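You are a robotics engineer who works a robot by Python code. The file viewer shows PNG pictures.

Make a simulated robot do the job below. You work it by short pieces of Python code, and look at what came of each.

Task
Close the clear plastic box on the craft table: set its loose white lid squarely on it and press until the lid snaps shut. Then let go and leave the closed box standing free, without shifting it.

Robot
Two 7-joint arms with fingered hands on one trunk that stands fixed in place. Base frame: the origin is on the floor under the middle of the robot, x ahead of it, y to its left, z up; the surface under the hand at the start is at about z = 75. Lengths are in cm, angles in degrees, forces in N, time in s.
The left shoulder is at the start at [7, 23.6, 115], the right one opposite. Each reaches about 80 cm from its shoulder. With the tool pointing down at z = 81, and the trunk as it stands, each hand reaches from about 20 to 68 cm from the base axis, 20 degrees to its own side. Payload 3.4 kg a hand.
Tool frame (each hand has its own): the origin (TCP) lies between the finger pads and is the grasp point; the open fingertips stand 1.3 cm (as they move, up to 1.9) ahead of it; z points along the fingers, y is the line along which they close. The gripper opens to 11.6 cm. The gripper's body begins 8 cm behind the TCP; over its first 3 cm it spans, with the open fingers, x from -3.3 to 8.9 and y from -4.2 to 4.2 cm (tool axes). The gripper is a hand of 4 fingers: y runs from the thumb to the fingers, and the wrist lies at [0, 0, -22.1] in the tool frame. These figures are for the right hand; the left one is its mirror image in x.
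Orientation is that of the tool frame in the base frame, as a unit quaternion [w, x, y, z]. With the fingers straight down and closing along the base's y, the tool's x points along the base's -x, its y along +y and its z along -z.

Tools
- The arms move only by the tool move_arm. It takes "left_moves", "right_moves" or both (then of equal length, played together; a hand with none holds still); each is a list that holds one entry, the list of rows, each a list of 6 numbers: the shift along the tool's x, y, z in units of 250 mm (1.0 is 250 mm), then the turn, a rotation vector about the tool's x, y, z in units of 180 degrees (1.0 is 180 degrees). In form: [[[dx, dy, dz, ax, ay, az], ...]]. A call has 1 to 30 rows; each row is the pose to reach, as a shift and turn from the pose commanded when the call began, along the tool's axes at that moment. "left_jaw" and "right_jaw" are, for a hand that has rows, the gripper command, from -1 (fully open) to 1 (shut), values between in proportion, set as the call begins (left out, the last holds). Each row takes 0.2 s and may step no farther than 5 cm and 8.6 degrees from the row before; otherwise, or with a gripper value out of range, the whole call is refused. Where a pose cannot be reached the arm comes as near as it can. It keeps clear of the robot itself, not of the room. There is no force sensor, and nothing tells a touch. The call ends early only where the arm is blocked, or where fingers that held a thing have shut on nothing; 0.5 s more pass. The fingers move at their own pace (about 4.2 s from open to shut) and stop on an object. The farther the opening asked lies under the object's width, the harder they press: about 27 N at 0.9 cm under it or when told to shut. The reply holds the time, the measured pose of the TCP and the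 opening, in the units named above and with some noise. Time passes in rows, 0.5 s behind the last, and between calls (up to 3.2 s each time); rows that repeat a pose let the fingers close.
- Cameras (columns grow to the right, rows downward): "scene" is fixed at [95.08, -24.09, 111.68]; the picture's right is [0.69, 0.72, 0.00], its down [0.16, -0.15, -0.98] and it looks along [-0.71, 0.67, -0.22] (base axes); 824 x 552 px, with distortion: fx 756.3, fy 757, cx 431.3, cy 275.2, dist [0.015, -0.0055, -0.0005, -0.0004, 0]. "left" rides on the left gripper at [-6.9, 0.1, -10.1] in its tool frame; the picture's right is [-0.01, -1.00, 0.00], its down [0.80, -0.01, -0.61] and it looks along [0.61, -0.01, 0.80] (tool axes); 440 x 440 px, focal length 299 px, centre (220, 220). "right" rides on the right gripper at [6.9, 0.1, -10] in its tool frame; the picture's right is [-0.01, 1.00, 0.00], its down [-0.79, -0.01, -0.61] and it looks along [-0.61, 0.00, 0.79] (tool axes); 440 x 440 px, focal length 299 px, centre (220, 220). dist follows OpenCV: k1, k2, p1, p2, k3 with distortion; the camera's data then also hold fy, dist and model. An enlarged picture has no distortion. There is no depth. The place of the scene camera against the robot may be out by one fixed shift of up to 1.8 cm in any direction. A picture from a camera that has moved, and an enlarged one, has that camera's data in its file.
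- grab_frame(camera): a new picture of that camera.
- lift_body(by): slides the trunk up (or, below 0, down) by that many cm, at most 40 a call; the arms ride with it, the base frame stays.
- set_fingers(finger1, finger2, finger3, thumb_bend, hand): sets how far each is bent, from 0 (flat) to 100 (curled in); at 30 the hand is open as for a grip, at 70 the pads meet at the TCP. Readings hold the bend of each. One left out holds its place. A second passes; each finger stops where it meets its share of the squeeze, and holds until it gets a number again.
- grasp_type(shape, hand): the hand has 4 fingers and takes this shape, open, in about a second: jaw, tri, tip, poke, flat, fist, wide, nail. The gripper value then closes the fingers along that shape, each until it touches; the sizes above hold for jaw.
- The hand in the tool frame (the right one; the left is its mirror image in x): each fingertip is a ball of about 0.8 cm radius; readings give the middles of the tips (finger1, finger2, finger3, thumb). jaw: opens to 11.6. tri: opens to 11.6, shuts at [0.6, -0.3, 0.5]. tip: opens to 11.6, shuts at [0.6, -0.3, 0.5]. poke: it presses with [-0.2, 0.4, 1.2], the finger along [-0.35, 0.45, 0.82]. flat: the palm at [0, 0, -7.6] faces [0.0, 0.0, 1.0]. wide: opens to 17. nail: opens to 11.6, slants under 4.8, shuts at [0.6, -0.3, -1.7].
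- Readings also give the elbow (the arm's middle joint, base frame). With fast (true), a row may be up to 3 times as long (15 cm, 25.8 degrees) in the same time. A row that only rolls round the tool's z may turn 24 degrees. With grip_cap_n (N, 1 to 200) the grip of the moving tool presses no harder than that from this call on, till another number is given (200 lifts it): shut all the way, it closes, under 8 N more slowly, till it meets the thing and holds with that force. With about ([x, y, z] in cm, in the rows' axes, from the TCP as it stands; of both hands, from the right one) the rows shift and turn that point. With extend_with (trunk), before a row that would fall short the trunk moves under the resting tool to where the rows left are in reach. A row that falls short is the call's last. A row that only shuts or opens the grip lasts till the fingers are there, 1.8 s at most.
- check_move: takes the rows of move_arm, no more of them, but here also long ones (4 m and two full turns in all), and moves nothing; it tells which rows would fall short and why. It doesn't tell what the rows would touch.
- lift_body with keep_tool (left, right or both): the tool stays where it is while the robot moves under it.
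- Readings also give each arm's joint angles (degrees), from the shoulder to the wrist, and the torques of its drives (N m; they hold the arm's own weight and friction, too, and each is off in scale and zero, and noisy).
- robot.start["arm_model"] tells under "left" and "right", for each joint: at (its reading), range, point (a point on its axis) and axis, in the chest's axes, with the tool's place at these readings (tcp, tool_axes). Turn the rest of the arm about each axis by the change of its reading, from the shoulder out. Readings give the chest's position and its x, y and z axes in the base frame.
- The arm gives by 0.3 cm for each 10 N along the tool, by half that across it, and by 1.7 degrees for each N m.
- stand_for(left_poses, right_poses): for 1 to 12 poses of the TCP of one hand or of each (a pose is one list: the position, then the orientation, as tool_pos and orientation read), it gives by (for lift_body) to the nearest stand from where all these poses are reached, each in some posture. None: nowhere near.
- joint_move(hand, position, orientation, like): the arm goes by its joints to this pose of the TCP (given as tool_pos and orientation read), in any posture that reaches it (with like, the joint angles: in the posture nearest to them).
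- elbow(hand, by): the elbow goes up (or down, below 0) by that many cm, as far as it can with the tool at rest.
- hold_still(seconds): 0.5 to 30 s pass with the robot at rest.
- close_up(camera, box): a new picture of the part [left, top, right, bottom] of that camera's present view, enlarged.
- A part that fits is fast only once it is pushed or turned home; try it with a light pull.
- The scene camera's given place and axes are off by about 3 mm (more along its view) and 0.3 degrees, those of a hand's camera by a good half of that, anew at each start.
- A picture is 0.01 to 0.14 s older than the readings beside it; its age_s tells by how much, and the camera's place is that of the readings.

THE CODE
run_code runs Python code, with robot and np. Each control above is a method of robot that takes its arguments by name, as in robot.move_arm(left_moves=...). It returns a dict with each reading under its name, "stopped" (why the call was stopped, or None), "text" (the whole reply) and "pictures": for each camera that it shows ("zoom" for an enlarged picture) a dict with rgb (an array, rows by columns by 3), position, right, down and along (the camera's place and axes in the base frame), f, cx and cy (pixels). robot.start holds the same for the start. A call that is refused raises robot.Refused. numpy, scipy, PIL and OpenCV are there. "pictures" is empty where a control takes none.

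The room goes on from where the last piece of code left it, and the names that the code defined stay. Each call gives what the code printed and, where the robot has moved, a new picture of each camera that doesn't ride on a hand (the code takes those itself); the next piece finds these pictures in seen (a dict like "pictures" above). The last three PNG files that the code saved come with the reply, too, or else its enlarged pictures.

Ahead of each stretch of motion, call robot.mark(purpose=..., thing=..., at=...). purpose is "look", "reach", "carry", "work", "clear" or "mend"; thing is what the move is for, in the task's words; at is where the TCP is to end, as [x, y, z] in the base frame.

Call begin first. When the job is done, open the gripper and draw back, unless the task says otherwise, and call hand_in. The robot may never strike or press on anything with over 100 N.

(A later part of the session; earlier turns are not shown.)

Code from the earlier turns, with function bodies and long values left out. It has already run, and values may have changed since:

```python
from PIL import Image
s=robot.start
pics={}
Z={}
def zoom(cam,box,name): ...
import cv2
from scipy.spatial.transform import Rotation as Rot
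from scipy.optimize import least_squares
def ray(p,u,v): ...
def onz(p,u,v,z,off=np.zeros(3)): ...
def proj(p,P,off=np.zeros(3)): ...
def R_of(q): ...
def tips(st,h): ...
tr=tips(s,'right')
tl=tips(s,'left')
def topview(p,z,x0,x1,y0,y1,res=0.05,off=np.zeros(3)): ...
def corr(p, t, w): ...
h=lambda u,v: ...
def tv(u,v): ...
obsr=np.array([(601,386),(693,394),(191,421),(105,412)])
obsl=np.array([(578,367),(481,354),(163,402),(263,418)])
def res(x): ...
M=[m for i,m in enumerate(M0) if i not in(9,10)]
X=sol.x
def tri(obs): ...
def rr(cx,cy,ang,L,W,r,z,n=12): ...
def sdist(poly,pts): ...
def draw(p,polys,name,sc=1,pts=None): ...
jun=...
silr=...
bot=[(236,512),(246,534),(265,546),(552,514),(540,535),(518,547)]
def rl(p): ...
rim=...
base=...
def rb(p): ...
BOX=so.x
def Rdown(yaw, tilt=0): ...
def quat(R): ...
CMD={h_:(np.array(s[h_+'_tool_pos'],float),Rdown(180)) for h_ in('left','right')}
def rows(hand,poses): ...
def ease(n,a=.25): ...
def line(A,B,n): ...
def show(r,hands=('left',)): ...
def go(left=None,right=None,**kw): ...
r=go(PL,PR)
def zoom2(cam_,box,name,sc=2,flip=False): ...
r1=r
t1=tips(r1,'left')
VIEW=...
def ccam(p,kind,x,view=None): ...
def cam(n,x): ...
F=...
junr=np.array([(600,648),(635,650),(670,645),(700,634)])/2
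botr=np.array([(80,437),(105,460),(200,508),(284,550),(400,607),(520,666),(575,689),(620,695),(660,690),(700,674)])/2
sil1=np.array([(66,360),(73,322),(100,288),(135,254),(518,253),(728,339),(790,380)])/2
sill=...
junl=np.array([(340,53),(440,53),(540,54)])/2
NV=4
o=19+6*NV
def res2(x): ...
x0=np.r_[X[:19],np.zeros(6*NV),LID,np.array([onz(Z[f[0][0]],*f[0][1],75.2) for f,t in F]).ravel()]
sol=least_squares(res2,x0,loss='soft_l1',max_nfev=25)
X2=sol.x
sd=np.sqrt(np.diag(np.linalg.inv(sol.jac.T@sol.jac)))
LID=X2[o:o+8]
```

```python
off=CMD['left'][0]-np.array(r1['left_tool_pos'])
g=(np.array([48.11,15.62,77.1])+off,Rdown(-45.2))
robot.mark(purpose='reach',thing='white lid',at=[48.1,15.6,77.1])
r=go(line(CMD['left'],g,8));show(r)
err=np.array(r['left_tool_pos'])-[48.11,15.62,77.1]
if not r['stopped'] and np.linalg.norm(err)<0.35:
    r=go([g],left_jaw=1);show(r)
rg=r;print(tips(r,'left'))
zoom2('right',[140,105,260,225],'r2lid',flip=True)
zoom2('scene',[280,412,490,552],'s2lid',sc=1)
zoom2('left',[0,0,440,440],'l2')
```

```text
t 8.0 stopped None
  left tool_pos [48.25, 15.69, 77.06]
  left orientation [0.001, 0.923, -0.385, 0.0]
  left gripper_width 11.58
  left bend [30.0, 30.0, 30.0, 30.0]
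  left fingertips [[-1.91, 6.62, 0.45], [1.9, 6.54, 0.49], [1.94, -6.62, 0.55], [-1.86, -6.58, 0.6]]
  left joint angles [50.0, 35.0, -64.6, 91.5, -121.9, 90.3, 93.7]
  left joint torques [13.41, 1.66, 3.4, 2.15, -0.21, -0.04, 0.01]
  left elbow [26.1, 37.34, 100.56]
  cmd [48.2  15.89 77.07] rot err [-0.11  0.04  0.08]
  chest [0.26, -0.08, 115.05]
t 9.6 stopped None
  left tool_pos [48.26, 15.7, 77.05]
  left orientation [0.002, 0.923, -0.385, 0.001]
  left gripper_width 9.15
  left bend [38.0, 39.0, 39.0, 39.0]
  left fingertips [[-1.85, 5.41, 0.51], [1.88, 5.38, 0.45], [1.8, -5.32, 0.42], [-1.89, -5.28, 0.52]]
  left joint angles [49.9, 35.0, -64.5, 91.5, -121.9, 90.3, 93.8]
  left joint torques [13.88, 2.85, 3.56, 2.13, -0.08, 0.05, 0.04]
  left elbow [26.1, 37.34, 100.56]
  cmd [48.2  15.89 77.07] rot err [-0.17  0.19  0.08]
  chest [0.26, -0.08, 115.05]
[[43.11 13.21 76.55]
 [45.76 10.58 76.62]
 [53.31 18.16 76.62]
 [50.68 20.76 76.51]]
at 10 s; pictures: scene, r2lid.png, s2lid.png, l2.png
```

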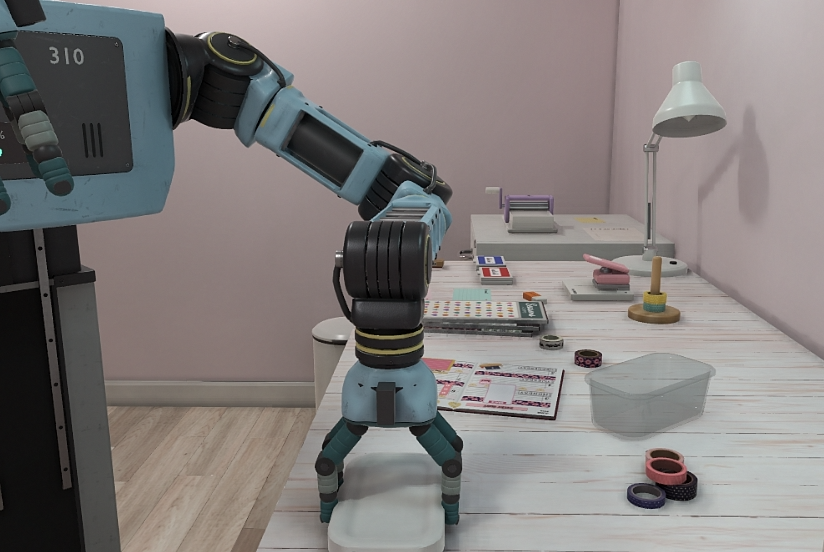

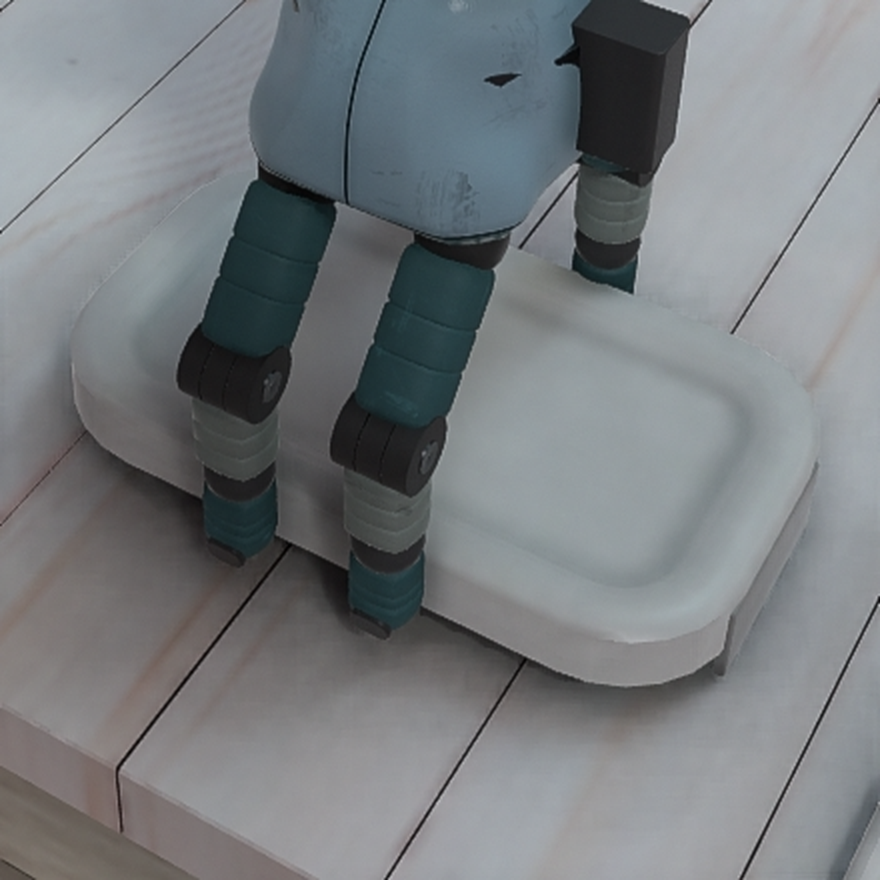

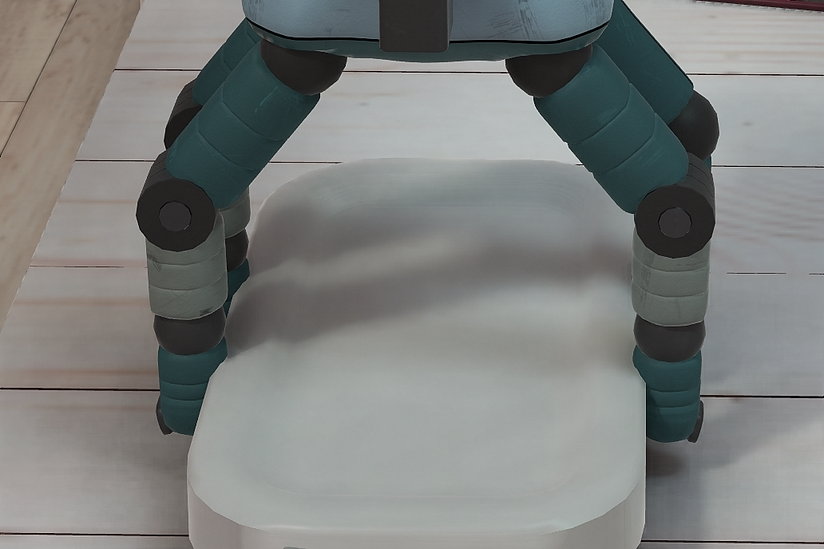

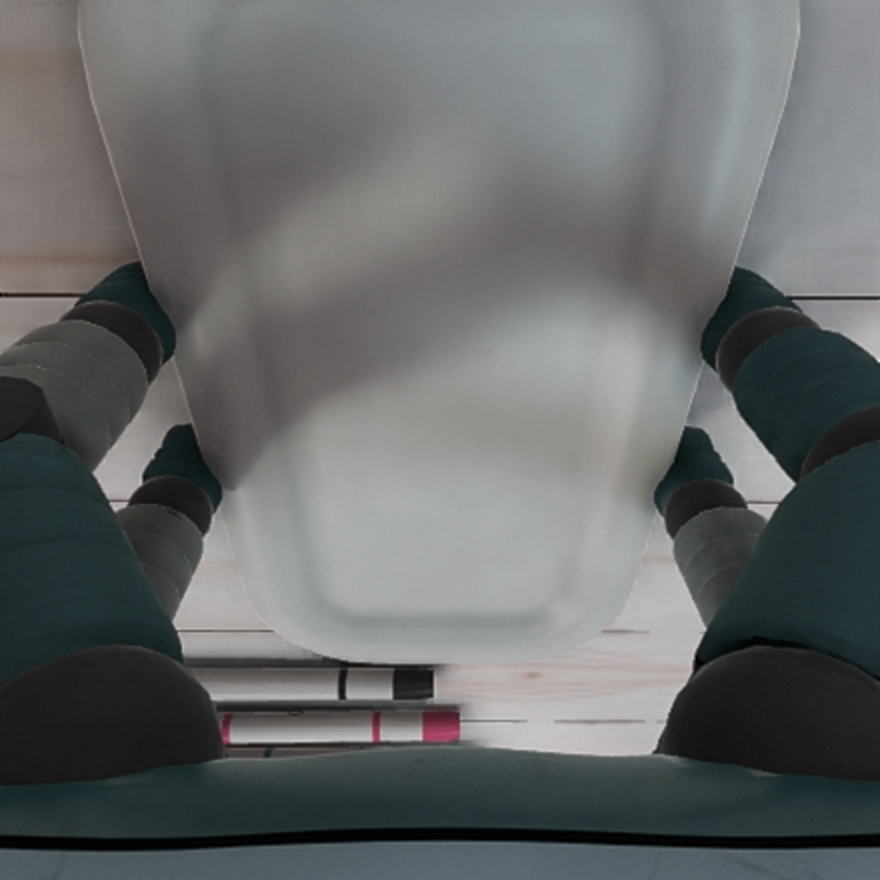

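```python
cb=cam('zbox2',X2);TZ=X2[18]
def rb(p):
    cx,cy,a,L,W,r,zt,L2,W2,r2=p
    T=np.vstack([rr(cx,cy,a,L,W,r,zt),rr(cx,cy,a,L,W,r,zt-.45)]);B=rr(cx,cy,a,L2,W2,r2,TZ+.02)
    return np.r_[sdist(proj(cb,T),rim),sdist(proj(cb,B),base)]
so=least_squares(rb,BOX);BOX=so.x;print(BOX)
zoom2('right',[180,220,300,340],'r2box',flip=True)
```

```text
[52.32 53.53 83.   16.57  9.19  2.8  80.58 14.51  7.19  2.15]
at 10 s; pictures: r2box.png
```

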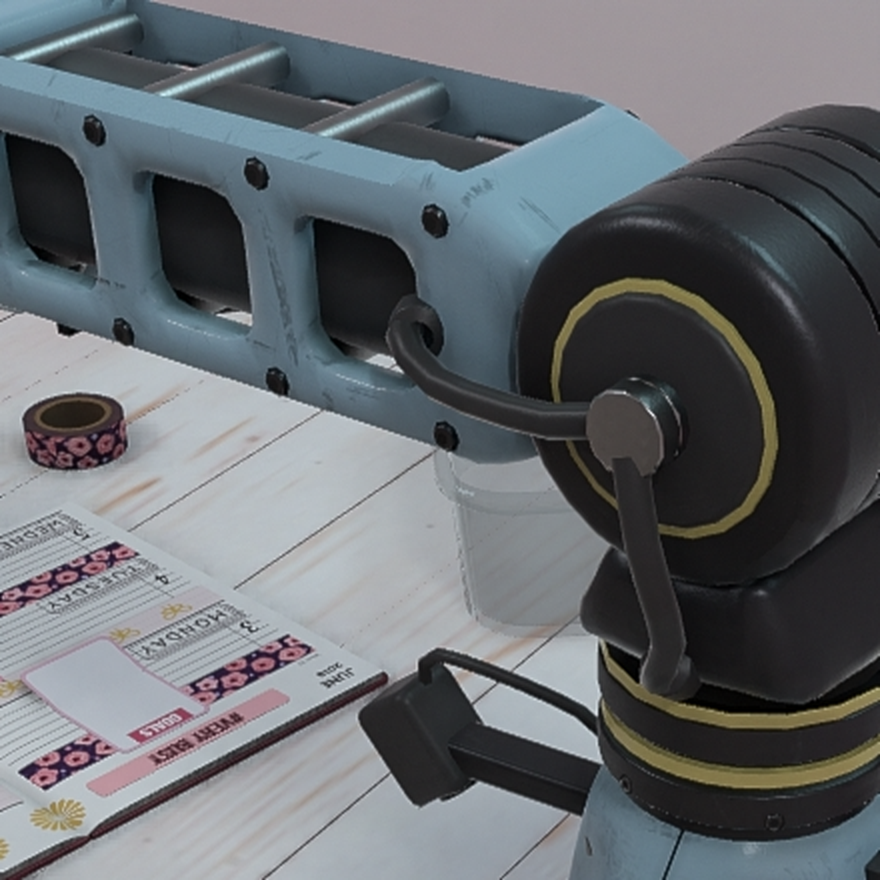

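```python
def bez(Ps,n,R0,R1,a=.25,r0=0.08,r1=.95):
    from math import comb
    Ps=np.array(Ps,float);k=len(Ps)-1;t=np.linspace(0,1,1001)
    C=sum(comb(k,i)*((1-t)**(k-i)*t**i)[:,None]*Ps[i] for i in range(k+1))
    S=np.r_[0,np.cumsum(np.linalg.norm(np.diff(C,axis=0),axis=1))];S/=S[-1]
    w=(R0.inv()*R1).as_rotvec();out=[]
    for e in ease(n,a):
        u=np.clip((e-r0)/(r1-r0),0,1);u=u*u*(3-2*u)
        out.append((np.array([np.interp(e,S,C[:,j]) for j in range(3)]),R0*Rot.from_rotvec(w*u)))
    return out
p0=CMD['left'][0];hov=np.array([52.3,53.5,85.0])
P=bez([p0,p0+[0,0,13],[52,49,89],hov],20,CMD['left'][1],Rdown(83-180))
print(np.array([p for p,_ in P]))
c=robot.check_move(left_moves=rows('left',P));print(c['text'])
if 'every row is in reach' in c['text']:
    robot.mark(purpose='carry',thing='white lid',at=[52.3,53.5,85.0])
    r=go(P);show(r,('left','right'));rh=r
    zoom2('right',[190,232,264,306],'r3',flip=True)
    zoom2('scene',[565,322,745,442],'s3',sc=2)
    zoom2('left',[0,0,440,440],'l3')
```

```text
[[48.2  15.9  77.36]
 [48.21 15.98 78.22]
 [48.25 16.36 79.6 ]
 [48.37 17.34 81.33]
 [48.58 19.17 83.13]
 [48.85 21.61 84.6 ]
 [49.15 24.25 85.66]
 [49.46 26.98 86.44]
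 [49.78 29.78 86.99]
 [50.09 32.6  87.37]
 [50.41 35.43 87.59]
 [50.72 38.28 87.68]
 [51.04 41.12 87.64]
 [51.34 43.96 87.46]
 [51.65 46.79 87.13]
 [51.91 49.31 86.67]
 [52.1  51.23 86.14]
 [52.22 52.55 85.61]
 [52.28 53.28 85.18]
 [52.3  53.5  85.  ]]
every row is in reach
left fingertips at the last pose, as now bent (base frame): [[47.2, 55.9, 84.6], [46.7, 52.2, 84.6], [57.3, 50.8, 84.6], [57.8, 54.6, 84.6]]
t 14.7 stopped None
  left tool_pos [52.36, 53.27, 85.17]
  left orientation [0.0, -0.662, 0.749, 0.0]
  left gripper_width 9.14
  left bend [38.0, 39.0, 39.0, 39.0]
  left fingertips [[-1.85, 5.41, 0.51], [1.88, 5.38, 0.45], [1.8, -5.32, 0.42], [-1.89, -5.28, 0.52]]
  left joint angles [62.9, 57.3, -56.2, 51.6, -107.6, 89.0, -16.9]
  left joint torques [13.98, 7.24, 3.17, 1.26, -0.11, 0.06, 0.04]
  left elbow [22.36, 45.51, 108.47]
  cmd [52.3 53.5 85. ] rot err [-0.   -0.    0.06]
  right tool_pos [38.91, -9.22, 107.26]
  right orientation [0.102, -0.617, 0.776, 0.082]
  right gripper_width 11.59
  right bend [30.0, 30.0, 30.0, 30.0]
  right fingertips [[1.92, 6.64, 0.49], [-1.89, 6.59, 0.56], [-1.86, -6.61, 0.47], [1.82, -6.59, 0.53]]
  right joint angles [91.5, 45.6, -65.3, 119.0, 104.2, -96.6, -90.7]
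  right joint torques [8.35, -0.93, 5.4, -1.18, 0.15, 0.21, -0.03]
  right elbow [27.88, -41.25, 116.83]
  cmd [ 39.  -9. 107.] rot err [-0.07 -0.04  0.03]
  chest [0.31, 0.05, 115.06]
at 15 s; pictures: scene, r3.png, s3.png, l3.png
```

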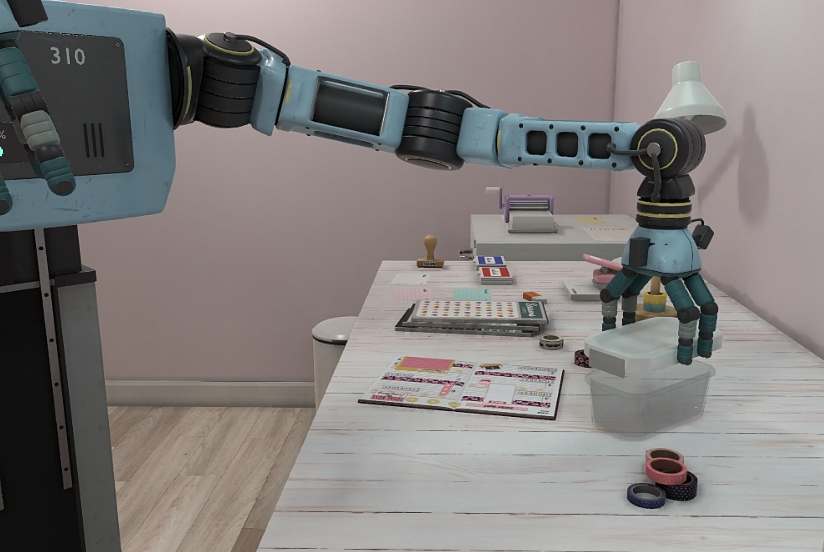

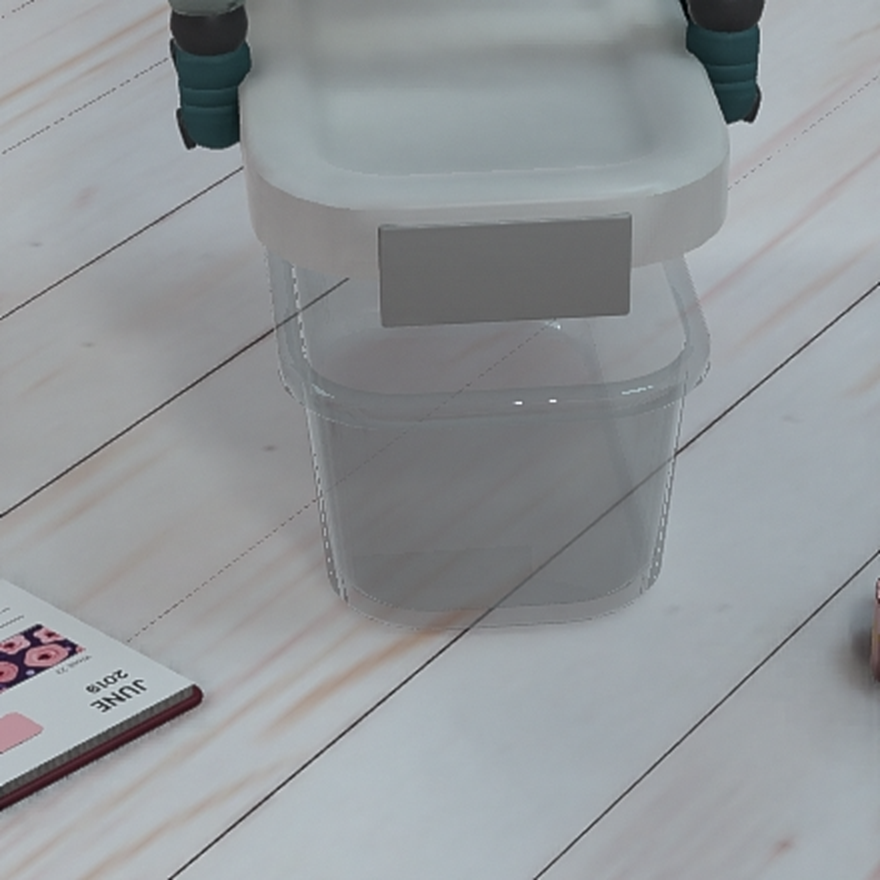

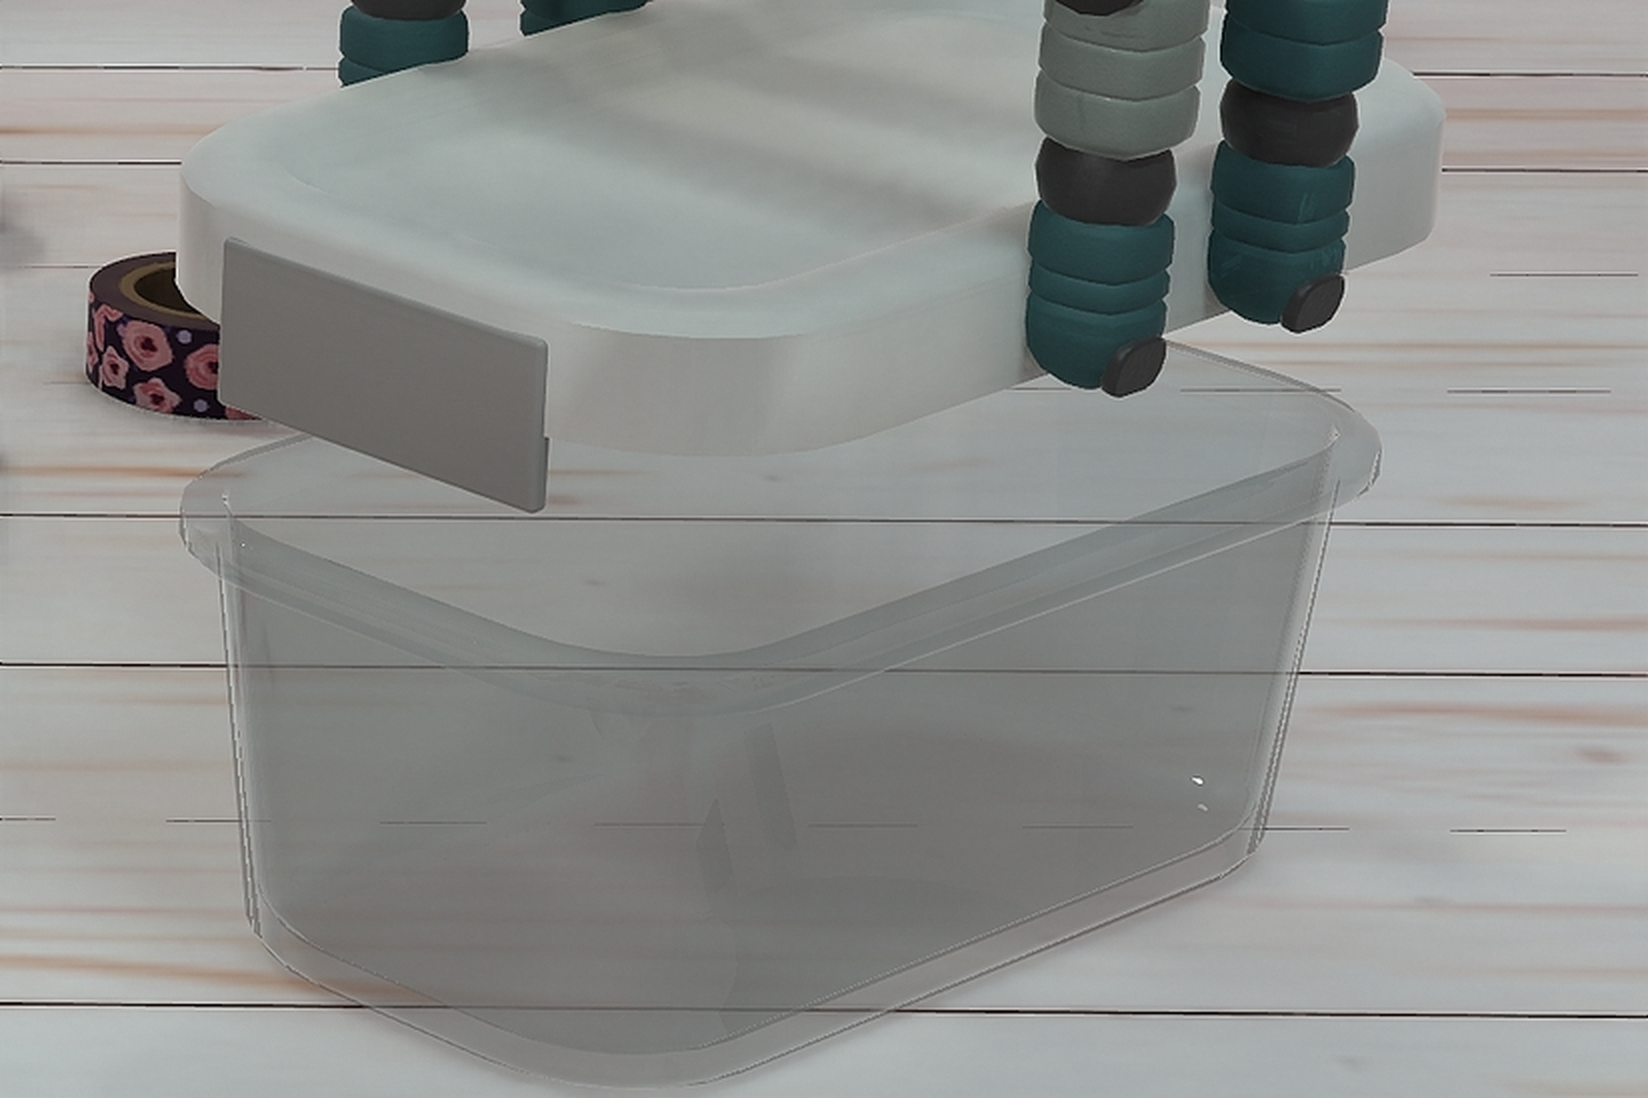

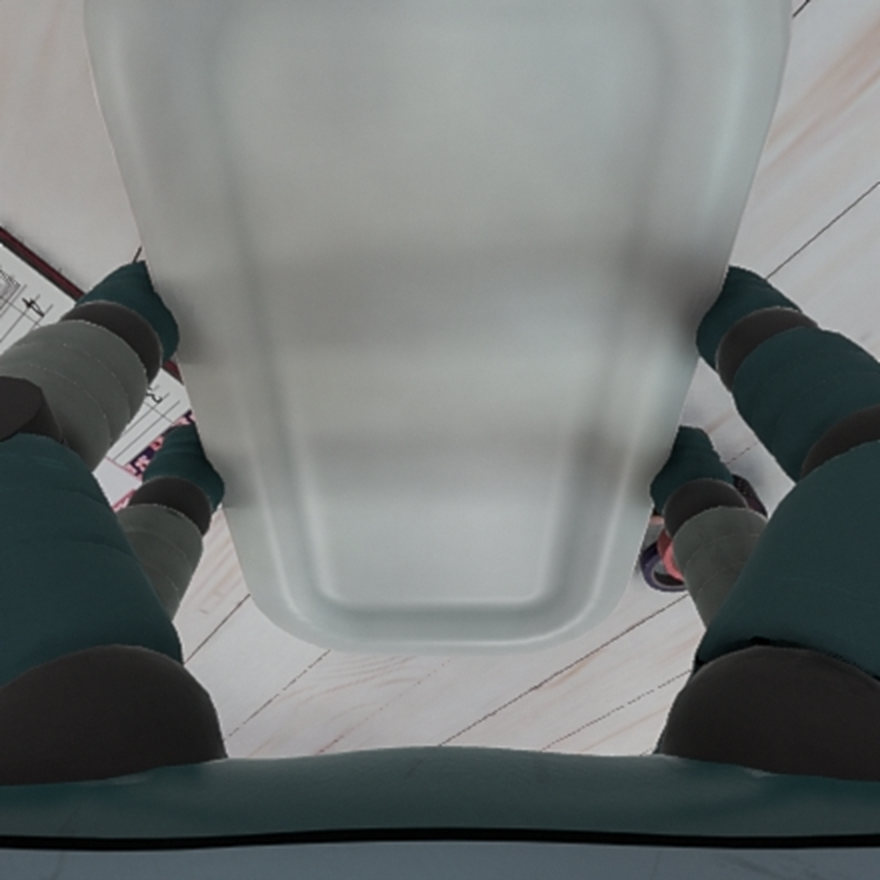

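```python
A2=lambda l:np.array(l,float)/2
sb=A2([(177,285),(190,305),(218,322),(560,441),(620,451),(700,457),(780,453),(850,439),(950,407),(1030,381),(1190,326),(1360,270),(1410,251),(1436,230)])
st=A2([(183,180),(200,203),(230,217),(550,323),(620,334),(700,338),(790,334),(850,322)])
ss=A2([(179,220),(177,260),(1445,130),(1440,200)])
stab=A2([(226,239),(219,401),(543,342),(540,514)])
rbm=A2([(256,237),(275,256),(310,270),(350,277),(378,277),(635,265),(670,259),(705,243),(724,220)])
rt=A2([(250,165),(268,184),(298,199),(340,208),(650,196),(690,187),(718,168)])
rs=A2([(240,110),(242,145),(250,210),(730,150),(727,200),(712,85)])
rtab=A2([(379,226),(382,327),(632,212),(629,315)])
rrim=A2([(266,255),(272,320),(279,370),(290,394),(310,412),(350,424),(400,427),(500,422),(600,418),(660,408),(700,385),(711,355),(705,318),(688,268)])
rbase=A2([(345,600),(370,618),(420,630),(500,628),(570,624),(620,610),(648,590)])
lsil=A2([(85,10),(92,75),(115,160),(143,250),(195,415),(235,550),(260,610),(330,649),(440,654),(545,651),(620,612),(643,535),(690,390),(730,260),(775,110),(791,20)])
def lidm(p):
    cx,cy,zb,a,rx,ry,L,W,rad,H=p
    R=Rot.from_euler('z',a,degrees=True)*Rot.from_rotvec(np.radians([rx,ry,0]))
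    f=lambda P:R.apply(P)+[cx,cy,zb]
    return f(rr(0,0,0,L,W,rad,0)),f(rr(0,0,0,L,W,rad,H)),f
cs3=ccam(Z['s3'],'S',X2);cl3=ccam(Z['l3'],'L',X2)
def rj(x):
    cr3=corr(ccam(Z['r3'],'R',X2),np.zeros(3),x[20:23]);cl=corr(cl3,x[27:30],np.zeros(3))
    B,T,f=lidm(x[:10]);A=np.vstack([B,T])
    cx,cy,a,L,W,rad,zt,L2,W2,r2=x[10:20]
    RT=np.vstack([rr(cx,cy,a,L,W,rad,zt),rr(cx,cy,a,L,W,rad,zt-.45)]);RB=rr(cx,cy,a,L2,W2,r2,x[30])
    tx,tw,t0,t1_=x[23:27];tab=f(np.array([[-tx,tw,t1_],[-tx,tw,t0],[-tx,-tw,t1_],[-tx,-tw,t0]]))
    return np.r_[sdist(proj(cs3,B),sb),sdist(proj(cs3,T),st)/1.5,sdist(proj(cs3,A),ss),(proj(cs3,tab)-stab).ravel(),
      sdist(proj(cr3,B),rbm),sdist(proj(cr3,T),rt)/1.5,sdist(proj(cr3,A),rs),(proj(cr3,tab)-rtab).ravel(),
      sdist(proj(cb,RT),rim),sdist(proj(cb,RB),base)/1.5,sdist(proj(cr3,RT),rrim),sdist(proj(cr3,RB),rbase)/1.5,sdist(proj(cl,A),lsil)/1.5,x[20:23]/.12,x[27:30]/.12,(x[30]-TZ)/.1]
x0=np.r_[52.4,53.3,83.6,83,0,0,17,9.8,3,1.5,BOX,0,0,0,8.7,2.5,-1,1.2,0,0,0,TZ]
so=least_squares(rj,x0,loss='soft_l1');J=so.x;cov=np.linalg.inv(so.jac.T@so.jac)
print('lid',J[:10]);print('box',J[10:20]);print(J[20:]);print(np.sqrt(np.diag(cov)));print(np.round(so.fun,1))
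print('box-lid',J[10]-J[0],J[11]-J[1],J[12]-J[3],[np.sqrt(cov[i,i]+cov[j,j]-2*cov[i,j]) for i,j in[(0,10),(1,11),(3,12)]])
B,T,f=lidm(J[:10]);cr3=corr(ccam(Z['r3'],'R',X2),np.zeros(3),J[20:23])
draw(cr3,[B,T,rr(*J[10:17]),rr(*J[10:13],*J[17:20],J[30])],'f1',2);draw(cs3,[B,T,rr(*J[10:17]),rr(*J[10:13],*J[17:20],J[30])],'f2',2)
```

```text
lid [52.5  53.42 83.66 82.84 -0.12 -0.43 17.01  9.76  2.93  1.46]
box [52.52 53.19 82.97 16.48  9.11  2.74 80.72 14.47  7.12  2.16]
[-0.1   0.01 -0.06  8.48  2.5  -0.99  1.18  0.26 -0.29 -0.05 74.88]
[0.09 0.16 0.06 0.18 0.17 0.13 0.16 0.04 0.12 0.02 0.09 0.16 0.15 0.07 0.03 0.08 0.06 0.16 0.11 0.17 0.01 0.09 0.12 0.05 0.02 0.03 0.03 0.11 0.15
 0.08 0.08]
[ 0.   0.  -0.8  0.6  0.5  0.4 -0.3 -0.7 -0.1  0.4 -0.1  0.5 -0.1  0.2 -0.2  0.8  0.1  0.8  0.3 -0.5 -0.9 -1.5 -0.3 -0.1 -0.1  0.3  0.1 -0.5  0.2
  0.6  0.5  0.3 -2.4 -0.1  0.5  0.8  0.1 -0.6 -1.7 -0.6  0.5  0.5 -0.5  0.2  0.   0.1 -0.3  0.2  1.2  0.6 -0.6  0.4  0.1 -0.1 -0.7  0.3 -0.5  0.1
 -0.4 -0.1 -0.3  0.3  0.5 -1.   2.1 -1.4 -0.4  0.7  1.2  1.3 -0.1 -0.1  0.5  1.   0.3  0.8  0.3 -0.7 -2.6 -0.  -0.1  1.2  0.6 -0.4  0.  -0.1  1.2
  1.4  0.5  1.1 -2.1 -0.6 -0.1  0.1 -0.3 -0.4  0.1  0.4 -0.5  0.1  0.7  0.  -0.6  0.8 -1.1 -0.  -0.4 -0.4  1.1  0.1 -1.2 -1.3 -0.4  0.4  0.3 -0.3
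 -0.6 -0.6 -0.9 -0.5  0.   0.6  0.7 -0.3 -0.5 -0.3  0.1  0.6  0.4 -0.3  0.  -0.4 -0.2 -0.1  0.3  1.6 -0.1  0.4  0.2 -0.4 -0.7 -0.9  0.1 -0.5  2.2
 -2.4 -0.4  1.8]
box-lid 0.015569252942640333 -0.23499066983370653 0.1361962595823627 [np.float64(0.024036725234360925), np.float64(0.051950221054255584), np.float64(0.23260813109314424)]
at 15 s; pictures: f1.png, f2.png
```

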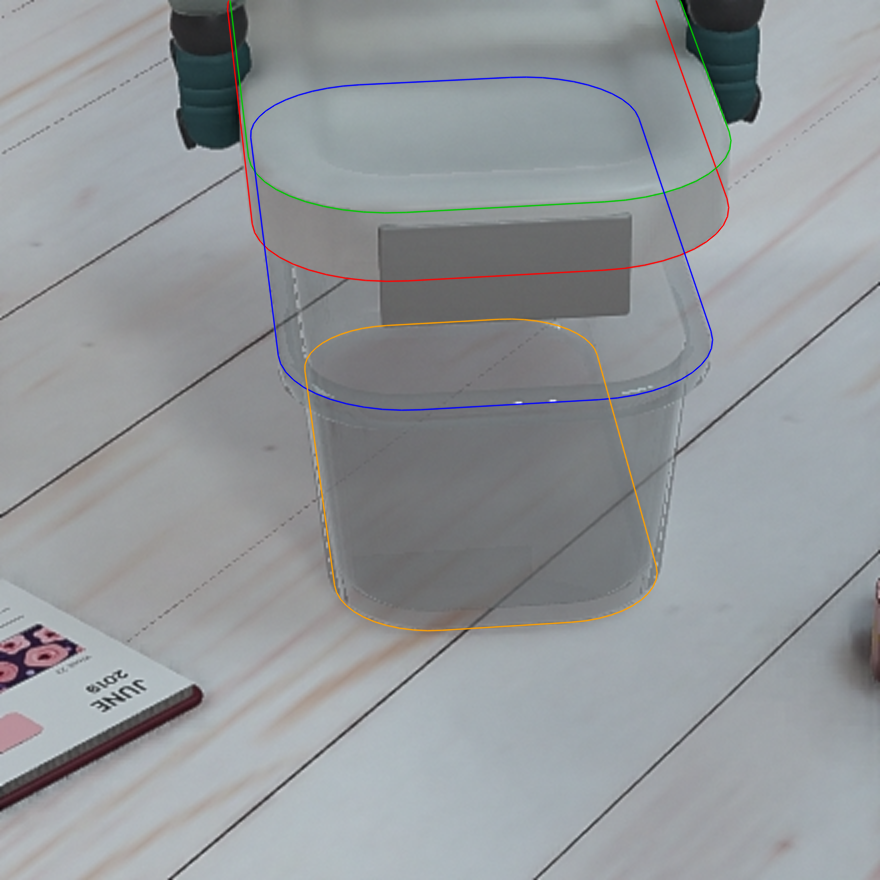

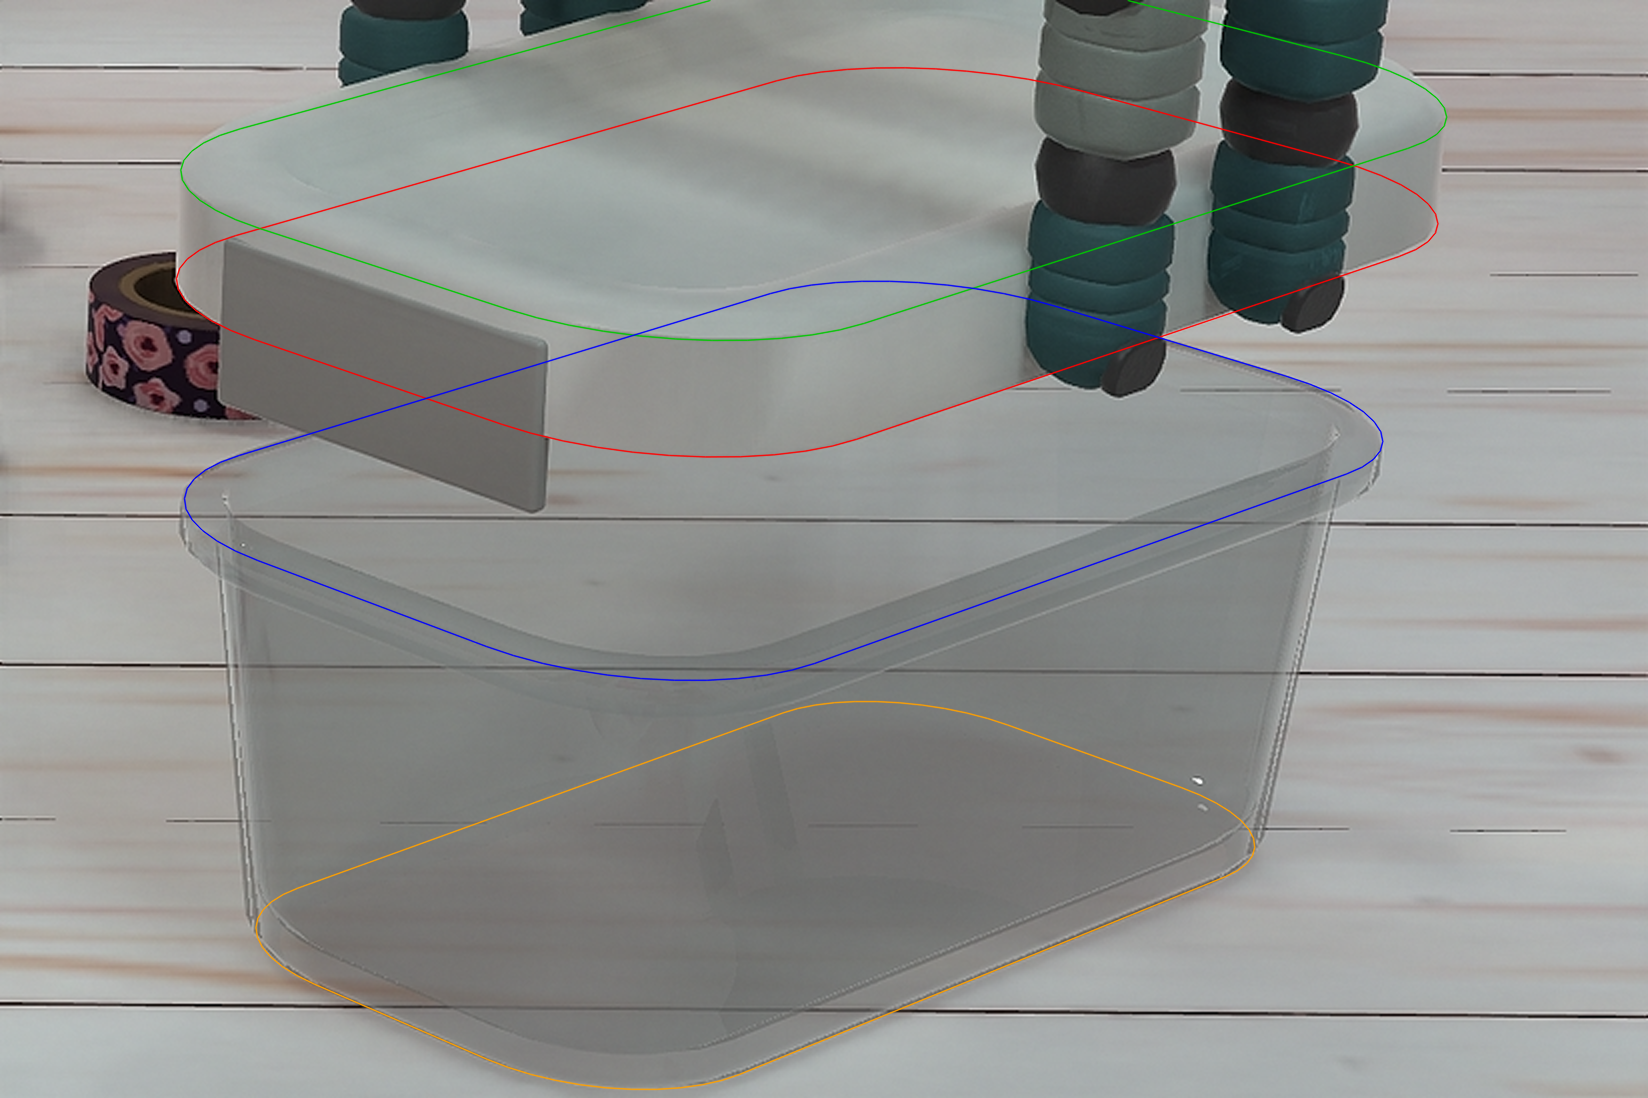

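```python
def jac(r,hand='left'):
    m=s['arm_model'][hand];q=np.radians(np.array(r[hand+'_joint angles'])-m['at'])
    pts=np.array(m['point'],float);ax=np.array(m['axis'],float);tcp=np.array(m['tcp'],float)
    for i in range(7):
        R=Rot.from_rotvec(ax[i]*q[i]);c=pts[i].copy()
        pts[i+1:]=R.apply(pts[i+1:]-c)+c if i<6 else pts[i+1:]
        ax[i+1:]=R.apply(ax[i+1:]) if i<6 else ax[i+1:]
        tcp=R.apply(tcp-c)+c
    return np.cross(ax,(tcp-pts)/100),ax
def force(r,ref):
    Jv,Jw=jac(r);d=np.array(r['left_joint torques'])-ref['left_joint torques']
    w=1/np.array([.5,.5,.3,.3,.1,.1,.1])
    return np.linalg.lstsq(Jv*w[:,None],d*w,rcond=None)[0]
RB=Rdown(83.1-180);xy=np.array([52.3,53.28])
P=[(np.r_[52.3,53.40,84.6],RB),(np.r_[52.3,53.3,84.0],RB),(np.r_[xy,83.4],RB),(np.r_[xy,82.9],RB),(np.r_[xy,82.5],RB),(np.r_[xy,82.3],RB)]
robot.mark(purpose='carry',thing='white lid',at=[52.3,53.1,82.4])
r=go(P);show(r);print('F',force(r,rh));r4=r
zoom2('right',[190,232,264,306],'r4',flip=True)
zoom2('scene',[565,322,745,442],'s4',sc=2)
```

```text
t 16.1 stopped None
  left tool_pos [52.18, 53.27, 82.76]
  left orientation [-0.003, -0.664, 0.748, -0.005]
  left gripper_width 9.14
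  left bend [38.0, 39.0, 39.0, 39.0]
  left fingertips [[-1.85, 5.41, 0.51], [1.88, 5.38, 0.45], [1.8, -5.32, 0.42], [-1.89, -5.28, 0.52]]
  left joint angles [60.7, 56.0, -56.4, 49.2, -106.9, 86.0, -17.9]
  left joint torques [10.59, 4.56, 1.71, 0.84, -0.27, -0.02, -0.05]
  left elbow [22.65, 44.88, 108.03]
  cmd [52.3  53.28 82.3 ] rot err [ 0.2   0.64 -0.09]
  chest [0.2, -0.03, 114.99]
F [ 0.71 -0.03 -8.01]
at 16 s; pictures: scene, r4.png, s4.png
```

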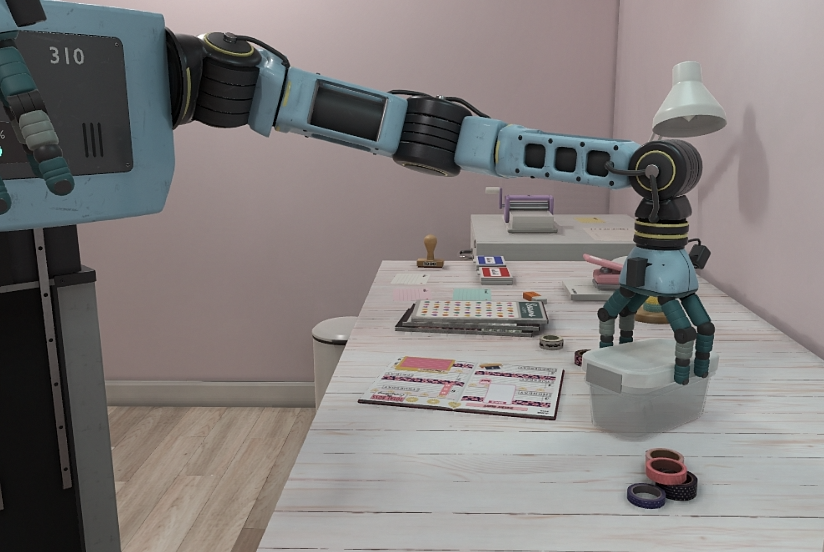

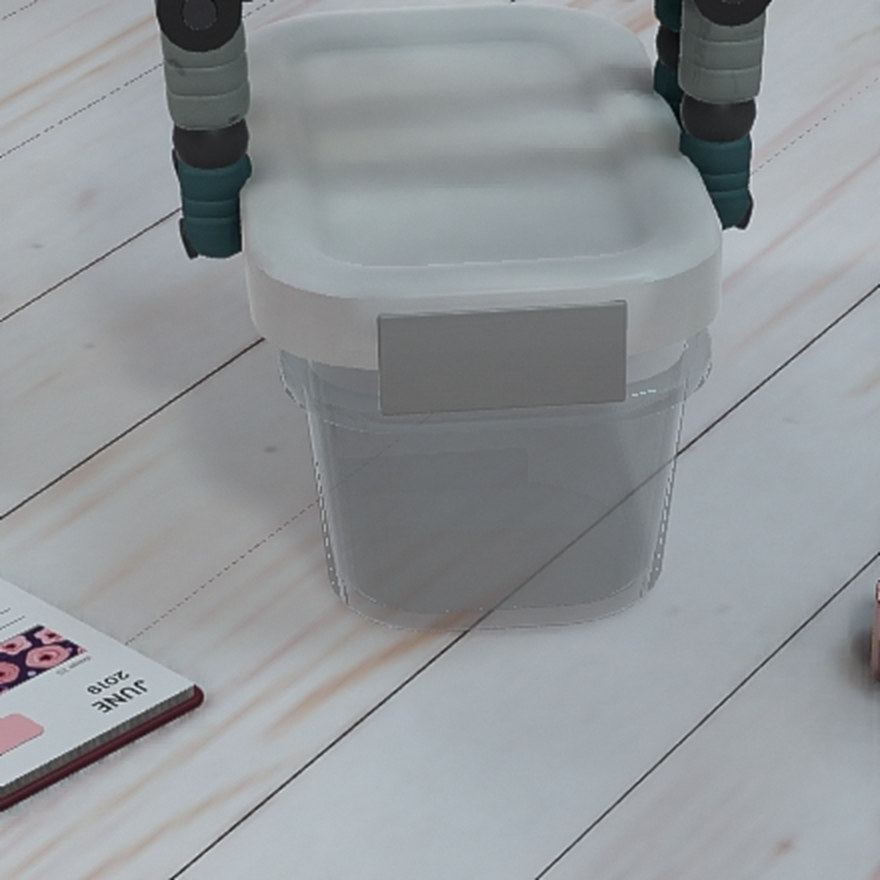

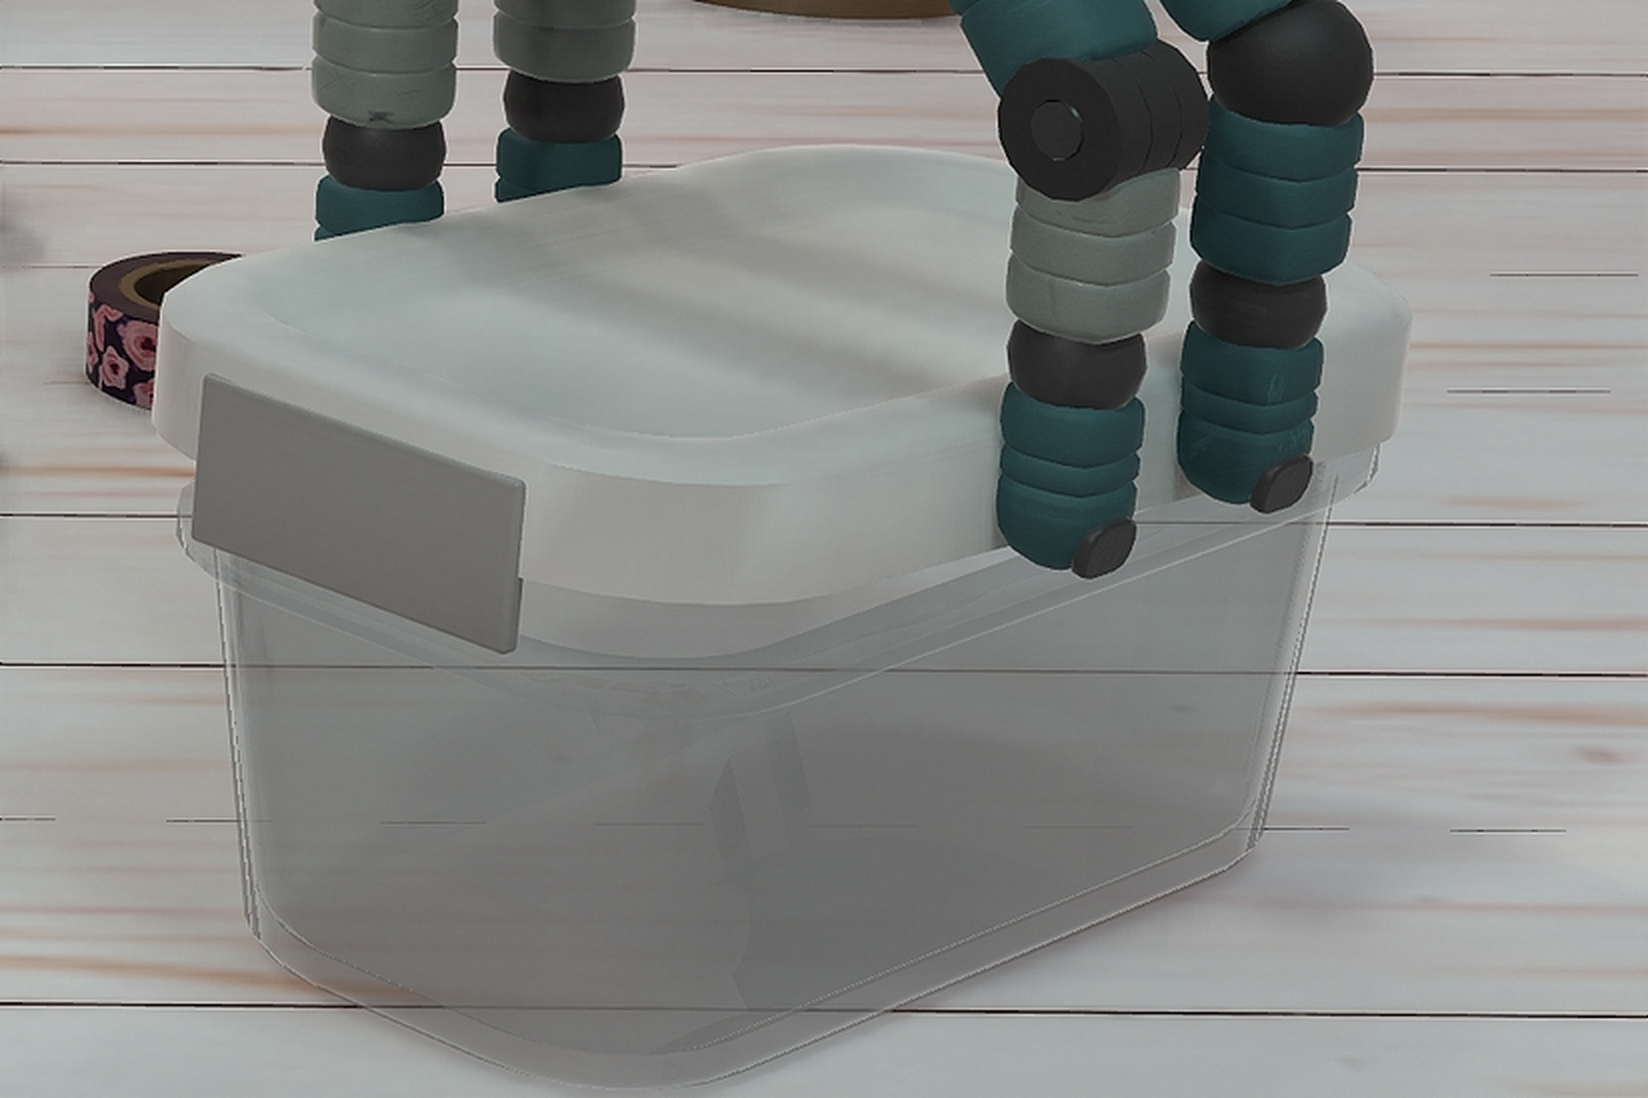

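```python
sb4=A2([(153,420),(166,442),(194,460),(530,581),(600,595),(680,603),(760,603),(830,592),(920,568),(1000,547),(1160,506),(1330,458),(1390,438)])
st4=A2([(165,322),(200,347),(540,466),(600,478),(680,486),(760,485),(830,472)])
ss4=A2([(159,340),(155,400),(1411,320),(1402,400)])
stab4=A2([(205,375),(192,537),(522,484),(511,655)])
rbm4=A2([(257,327),(276,345),(310,359),(350,367),(377,368),(630,354),(665,347),(698,332),(716,310)])
rt4=A2([(250,257),(268,276),(298,290),(340,298),(650,283),(685,274),(712,255)])
rs4=A2([(242,235),(250,300),(722,240),(720,290)])
rtab4=A2([(378,315),(381,416),(627,300),(625,402)])
def fitlid(ns,nr,sb,st,ss,stab,rbm,rt,rs,rtab,x0,dr=(0,0)):
    cs=ccam(Z[ns],'S',X2);cr=dict(cr3);cr['rgb']=Z[nr]['rgb'];cr['cx']+=dr[0];cr['cy']+=dr[1]
    def rf(x):
        B,T,f=lidm(np.r_[x,J[6:10]]);A=np.vstack([B,T])
        tx,tw,t0,t1_=J[23:27];tab=f(np.array([[-tx,tw,t1_],[-tx,tw,t0],[-tx,-tw,t1_],[-tx,-tw,t0]]))
        return np.r_[sdist(proj(cs,B),sb),sdist(proj(cs,T),st)/1.5,sdist(proj(cs,A),ss),(proj(cs,tab)-stab).ravel(),sdist(proj(cr,B),rbm),sdist(proj(cr,T),rt)/1.5,sdist(proj(cr,A),rs),(proj(cr,tab)-rtab).ravel()]
    so=least_squares(rf,x0,loss='soft_l1');print('lid',so.x,'rms',np.sqrt(np.mean(so.fun**2)));return so.x,cs,cr
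L4,cs4,cr4=fitlid('s4','r4',sb4,st4,ss4,stab4,rbm4,rt4,rs4,rtab4,J[:6],(0.5,0.7))
B,T,f=lidm(np.r_[L4,J[6:10]])
Rb=Rot.from_euler('z',J[12],degrees=True);bc=np.array([J[10],J[11],J[16]])
print('plug centre/ends in box frame',Rb.inv().apply(f(np.array([[0,0,-1],[-7.6,0,-1],[7.6,0,-1],[0,3.9,-1],[0,-3.9,-1]]))-bc))
def enh(name,crop,sc,lo=70,hi=170):
    a=Z[name]['rgb'][crop[1]:crop[3],crop[0]:crop[2]].astype(float);a=np.clip((a-lo)/(hi-lo),0,1)*255
    Image.fromarray(cv2.resize(a.astype(np.uint8),None,fx=sc,fy=sc,interpolation=cv2.INTER_CUBIC)).save(name+'e.png')
zoom2('scene',[580,335,722,430],'s4b');enh('s4b',(0,130,824,400),2)
enh('r4',(110,120,380,240),6)
zoom2('left',[0,0,440,440],'l4')
```

```text
lid [52.33 53.24 81.35 83.08 -0.17  3.06] rms 0.6391879961179756
plug centre/ends in box frame [[-0.02  0.19 -0.37]
 [-7.61  0.17  0.04]
 [ 7.57  0.2  -0.77]
 [-0.03  4.09 -0.38]
 [-0.01 -3.71 -0.36]]
at 16 s; pictures: s4be.png, r4e.png, l4.png
```

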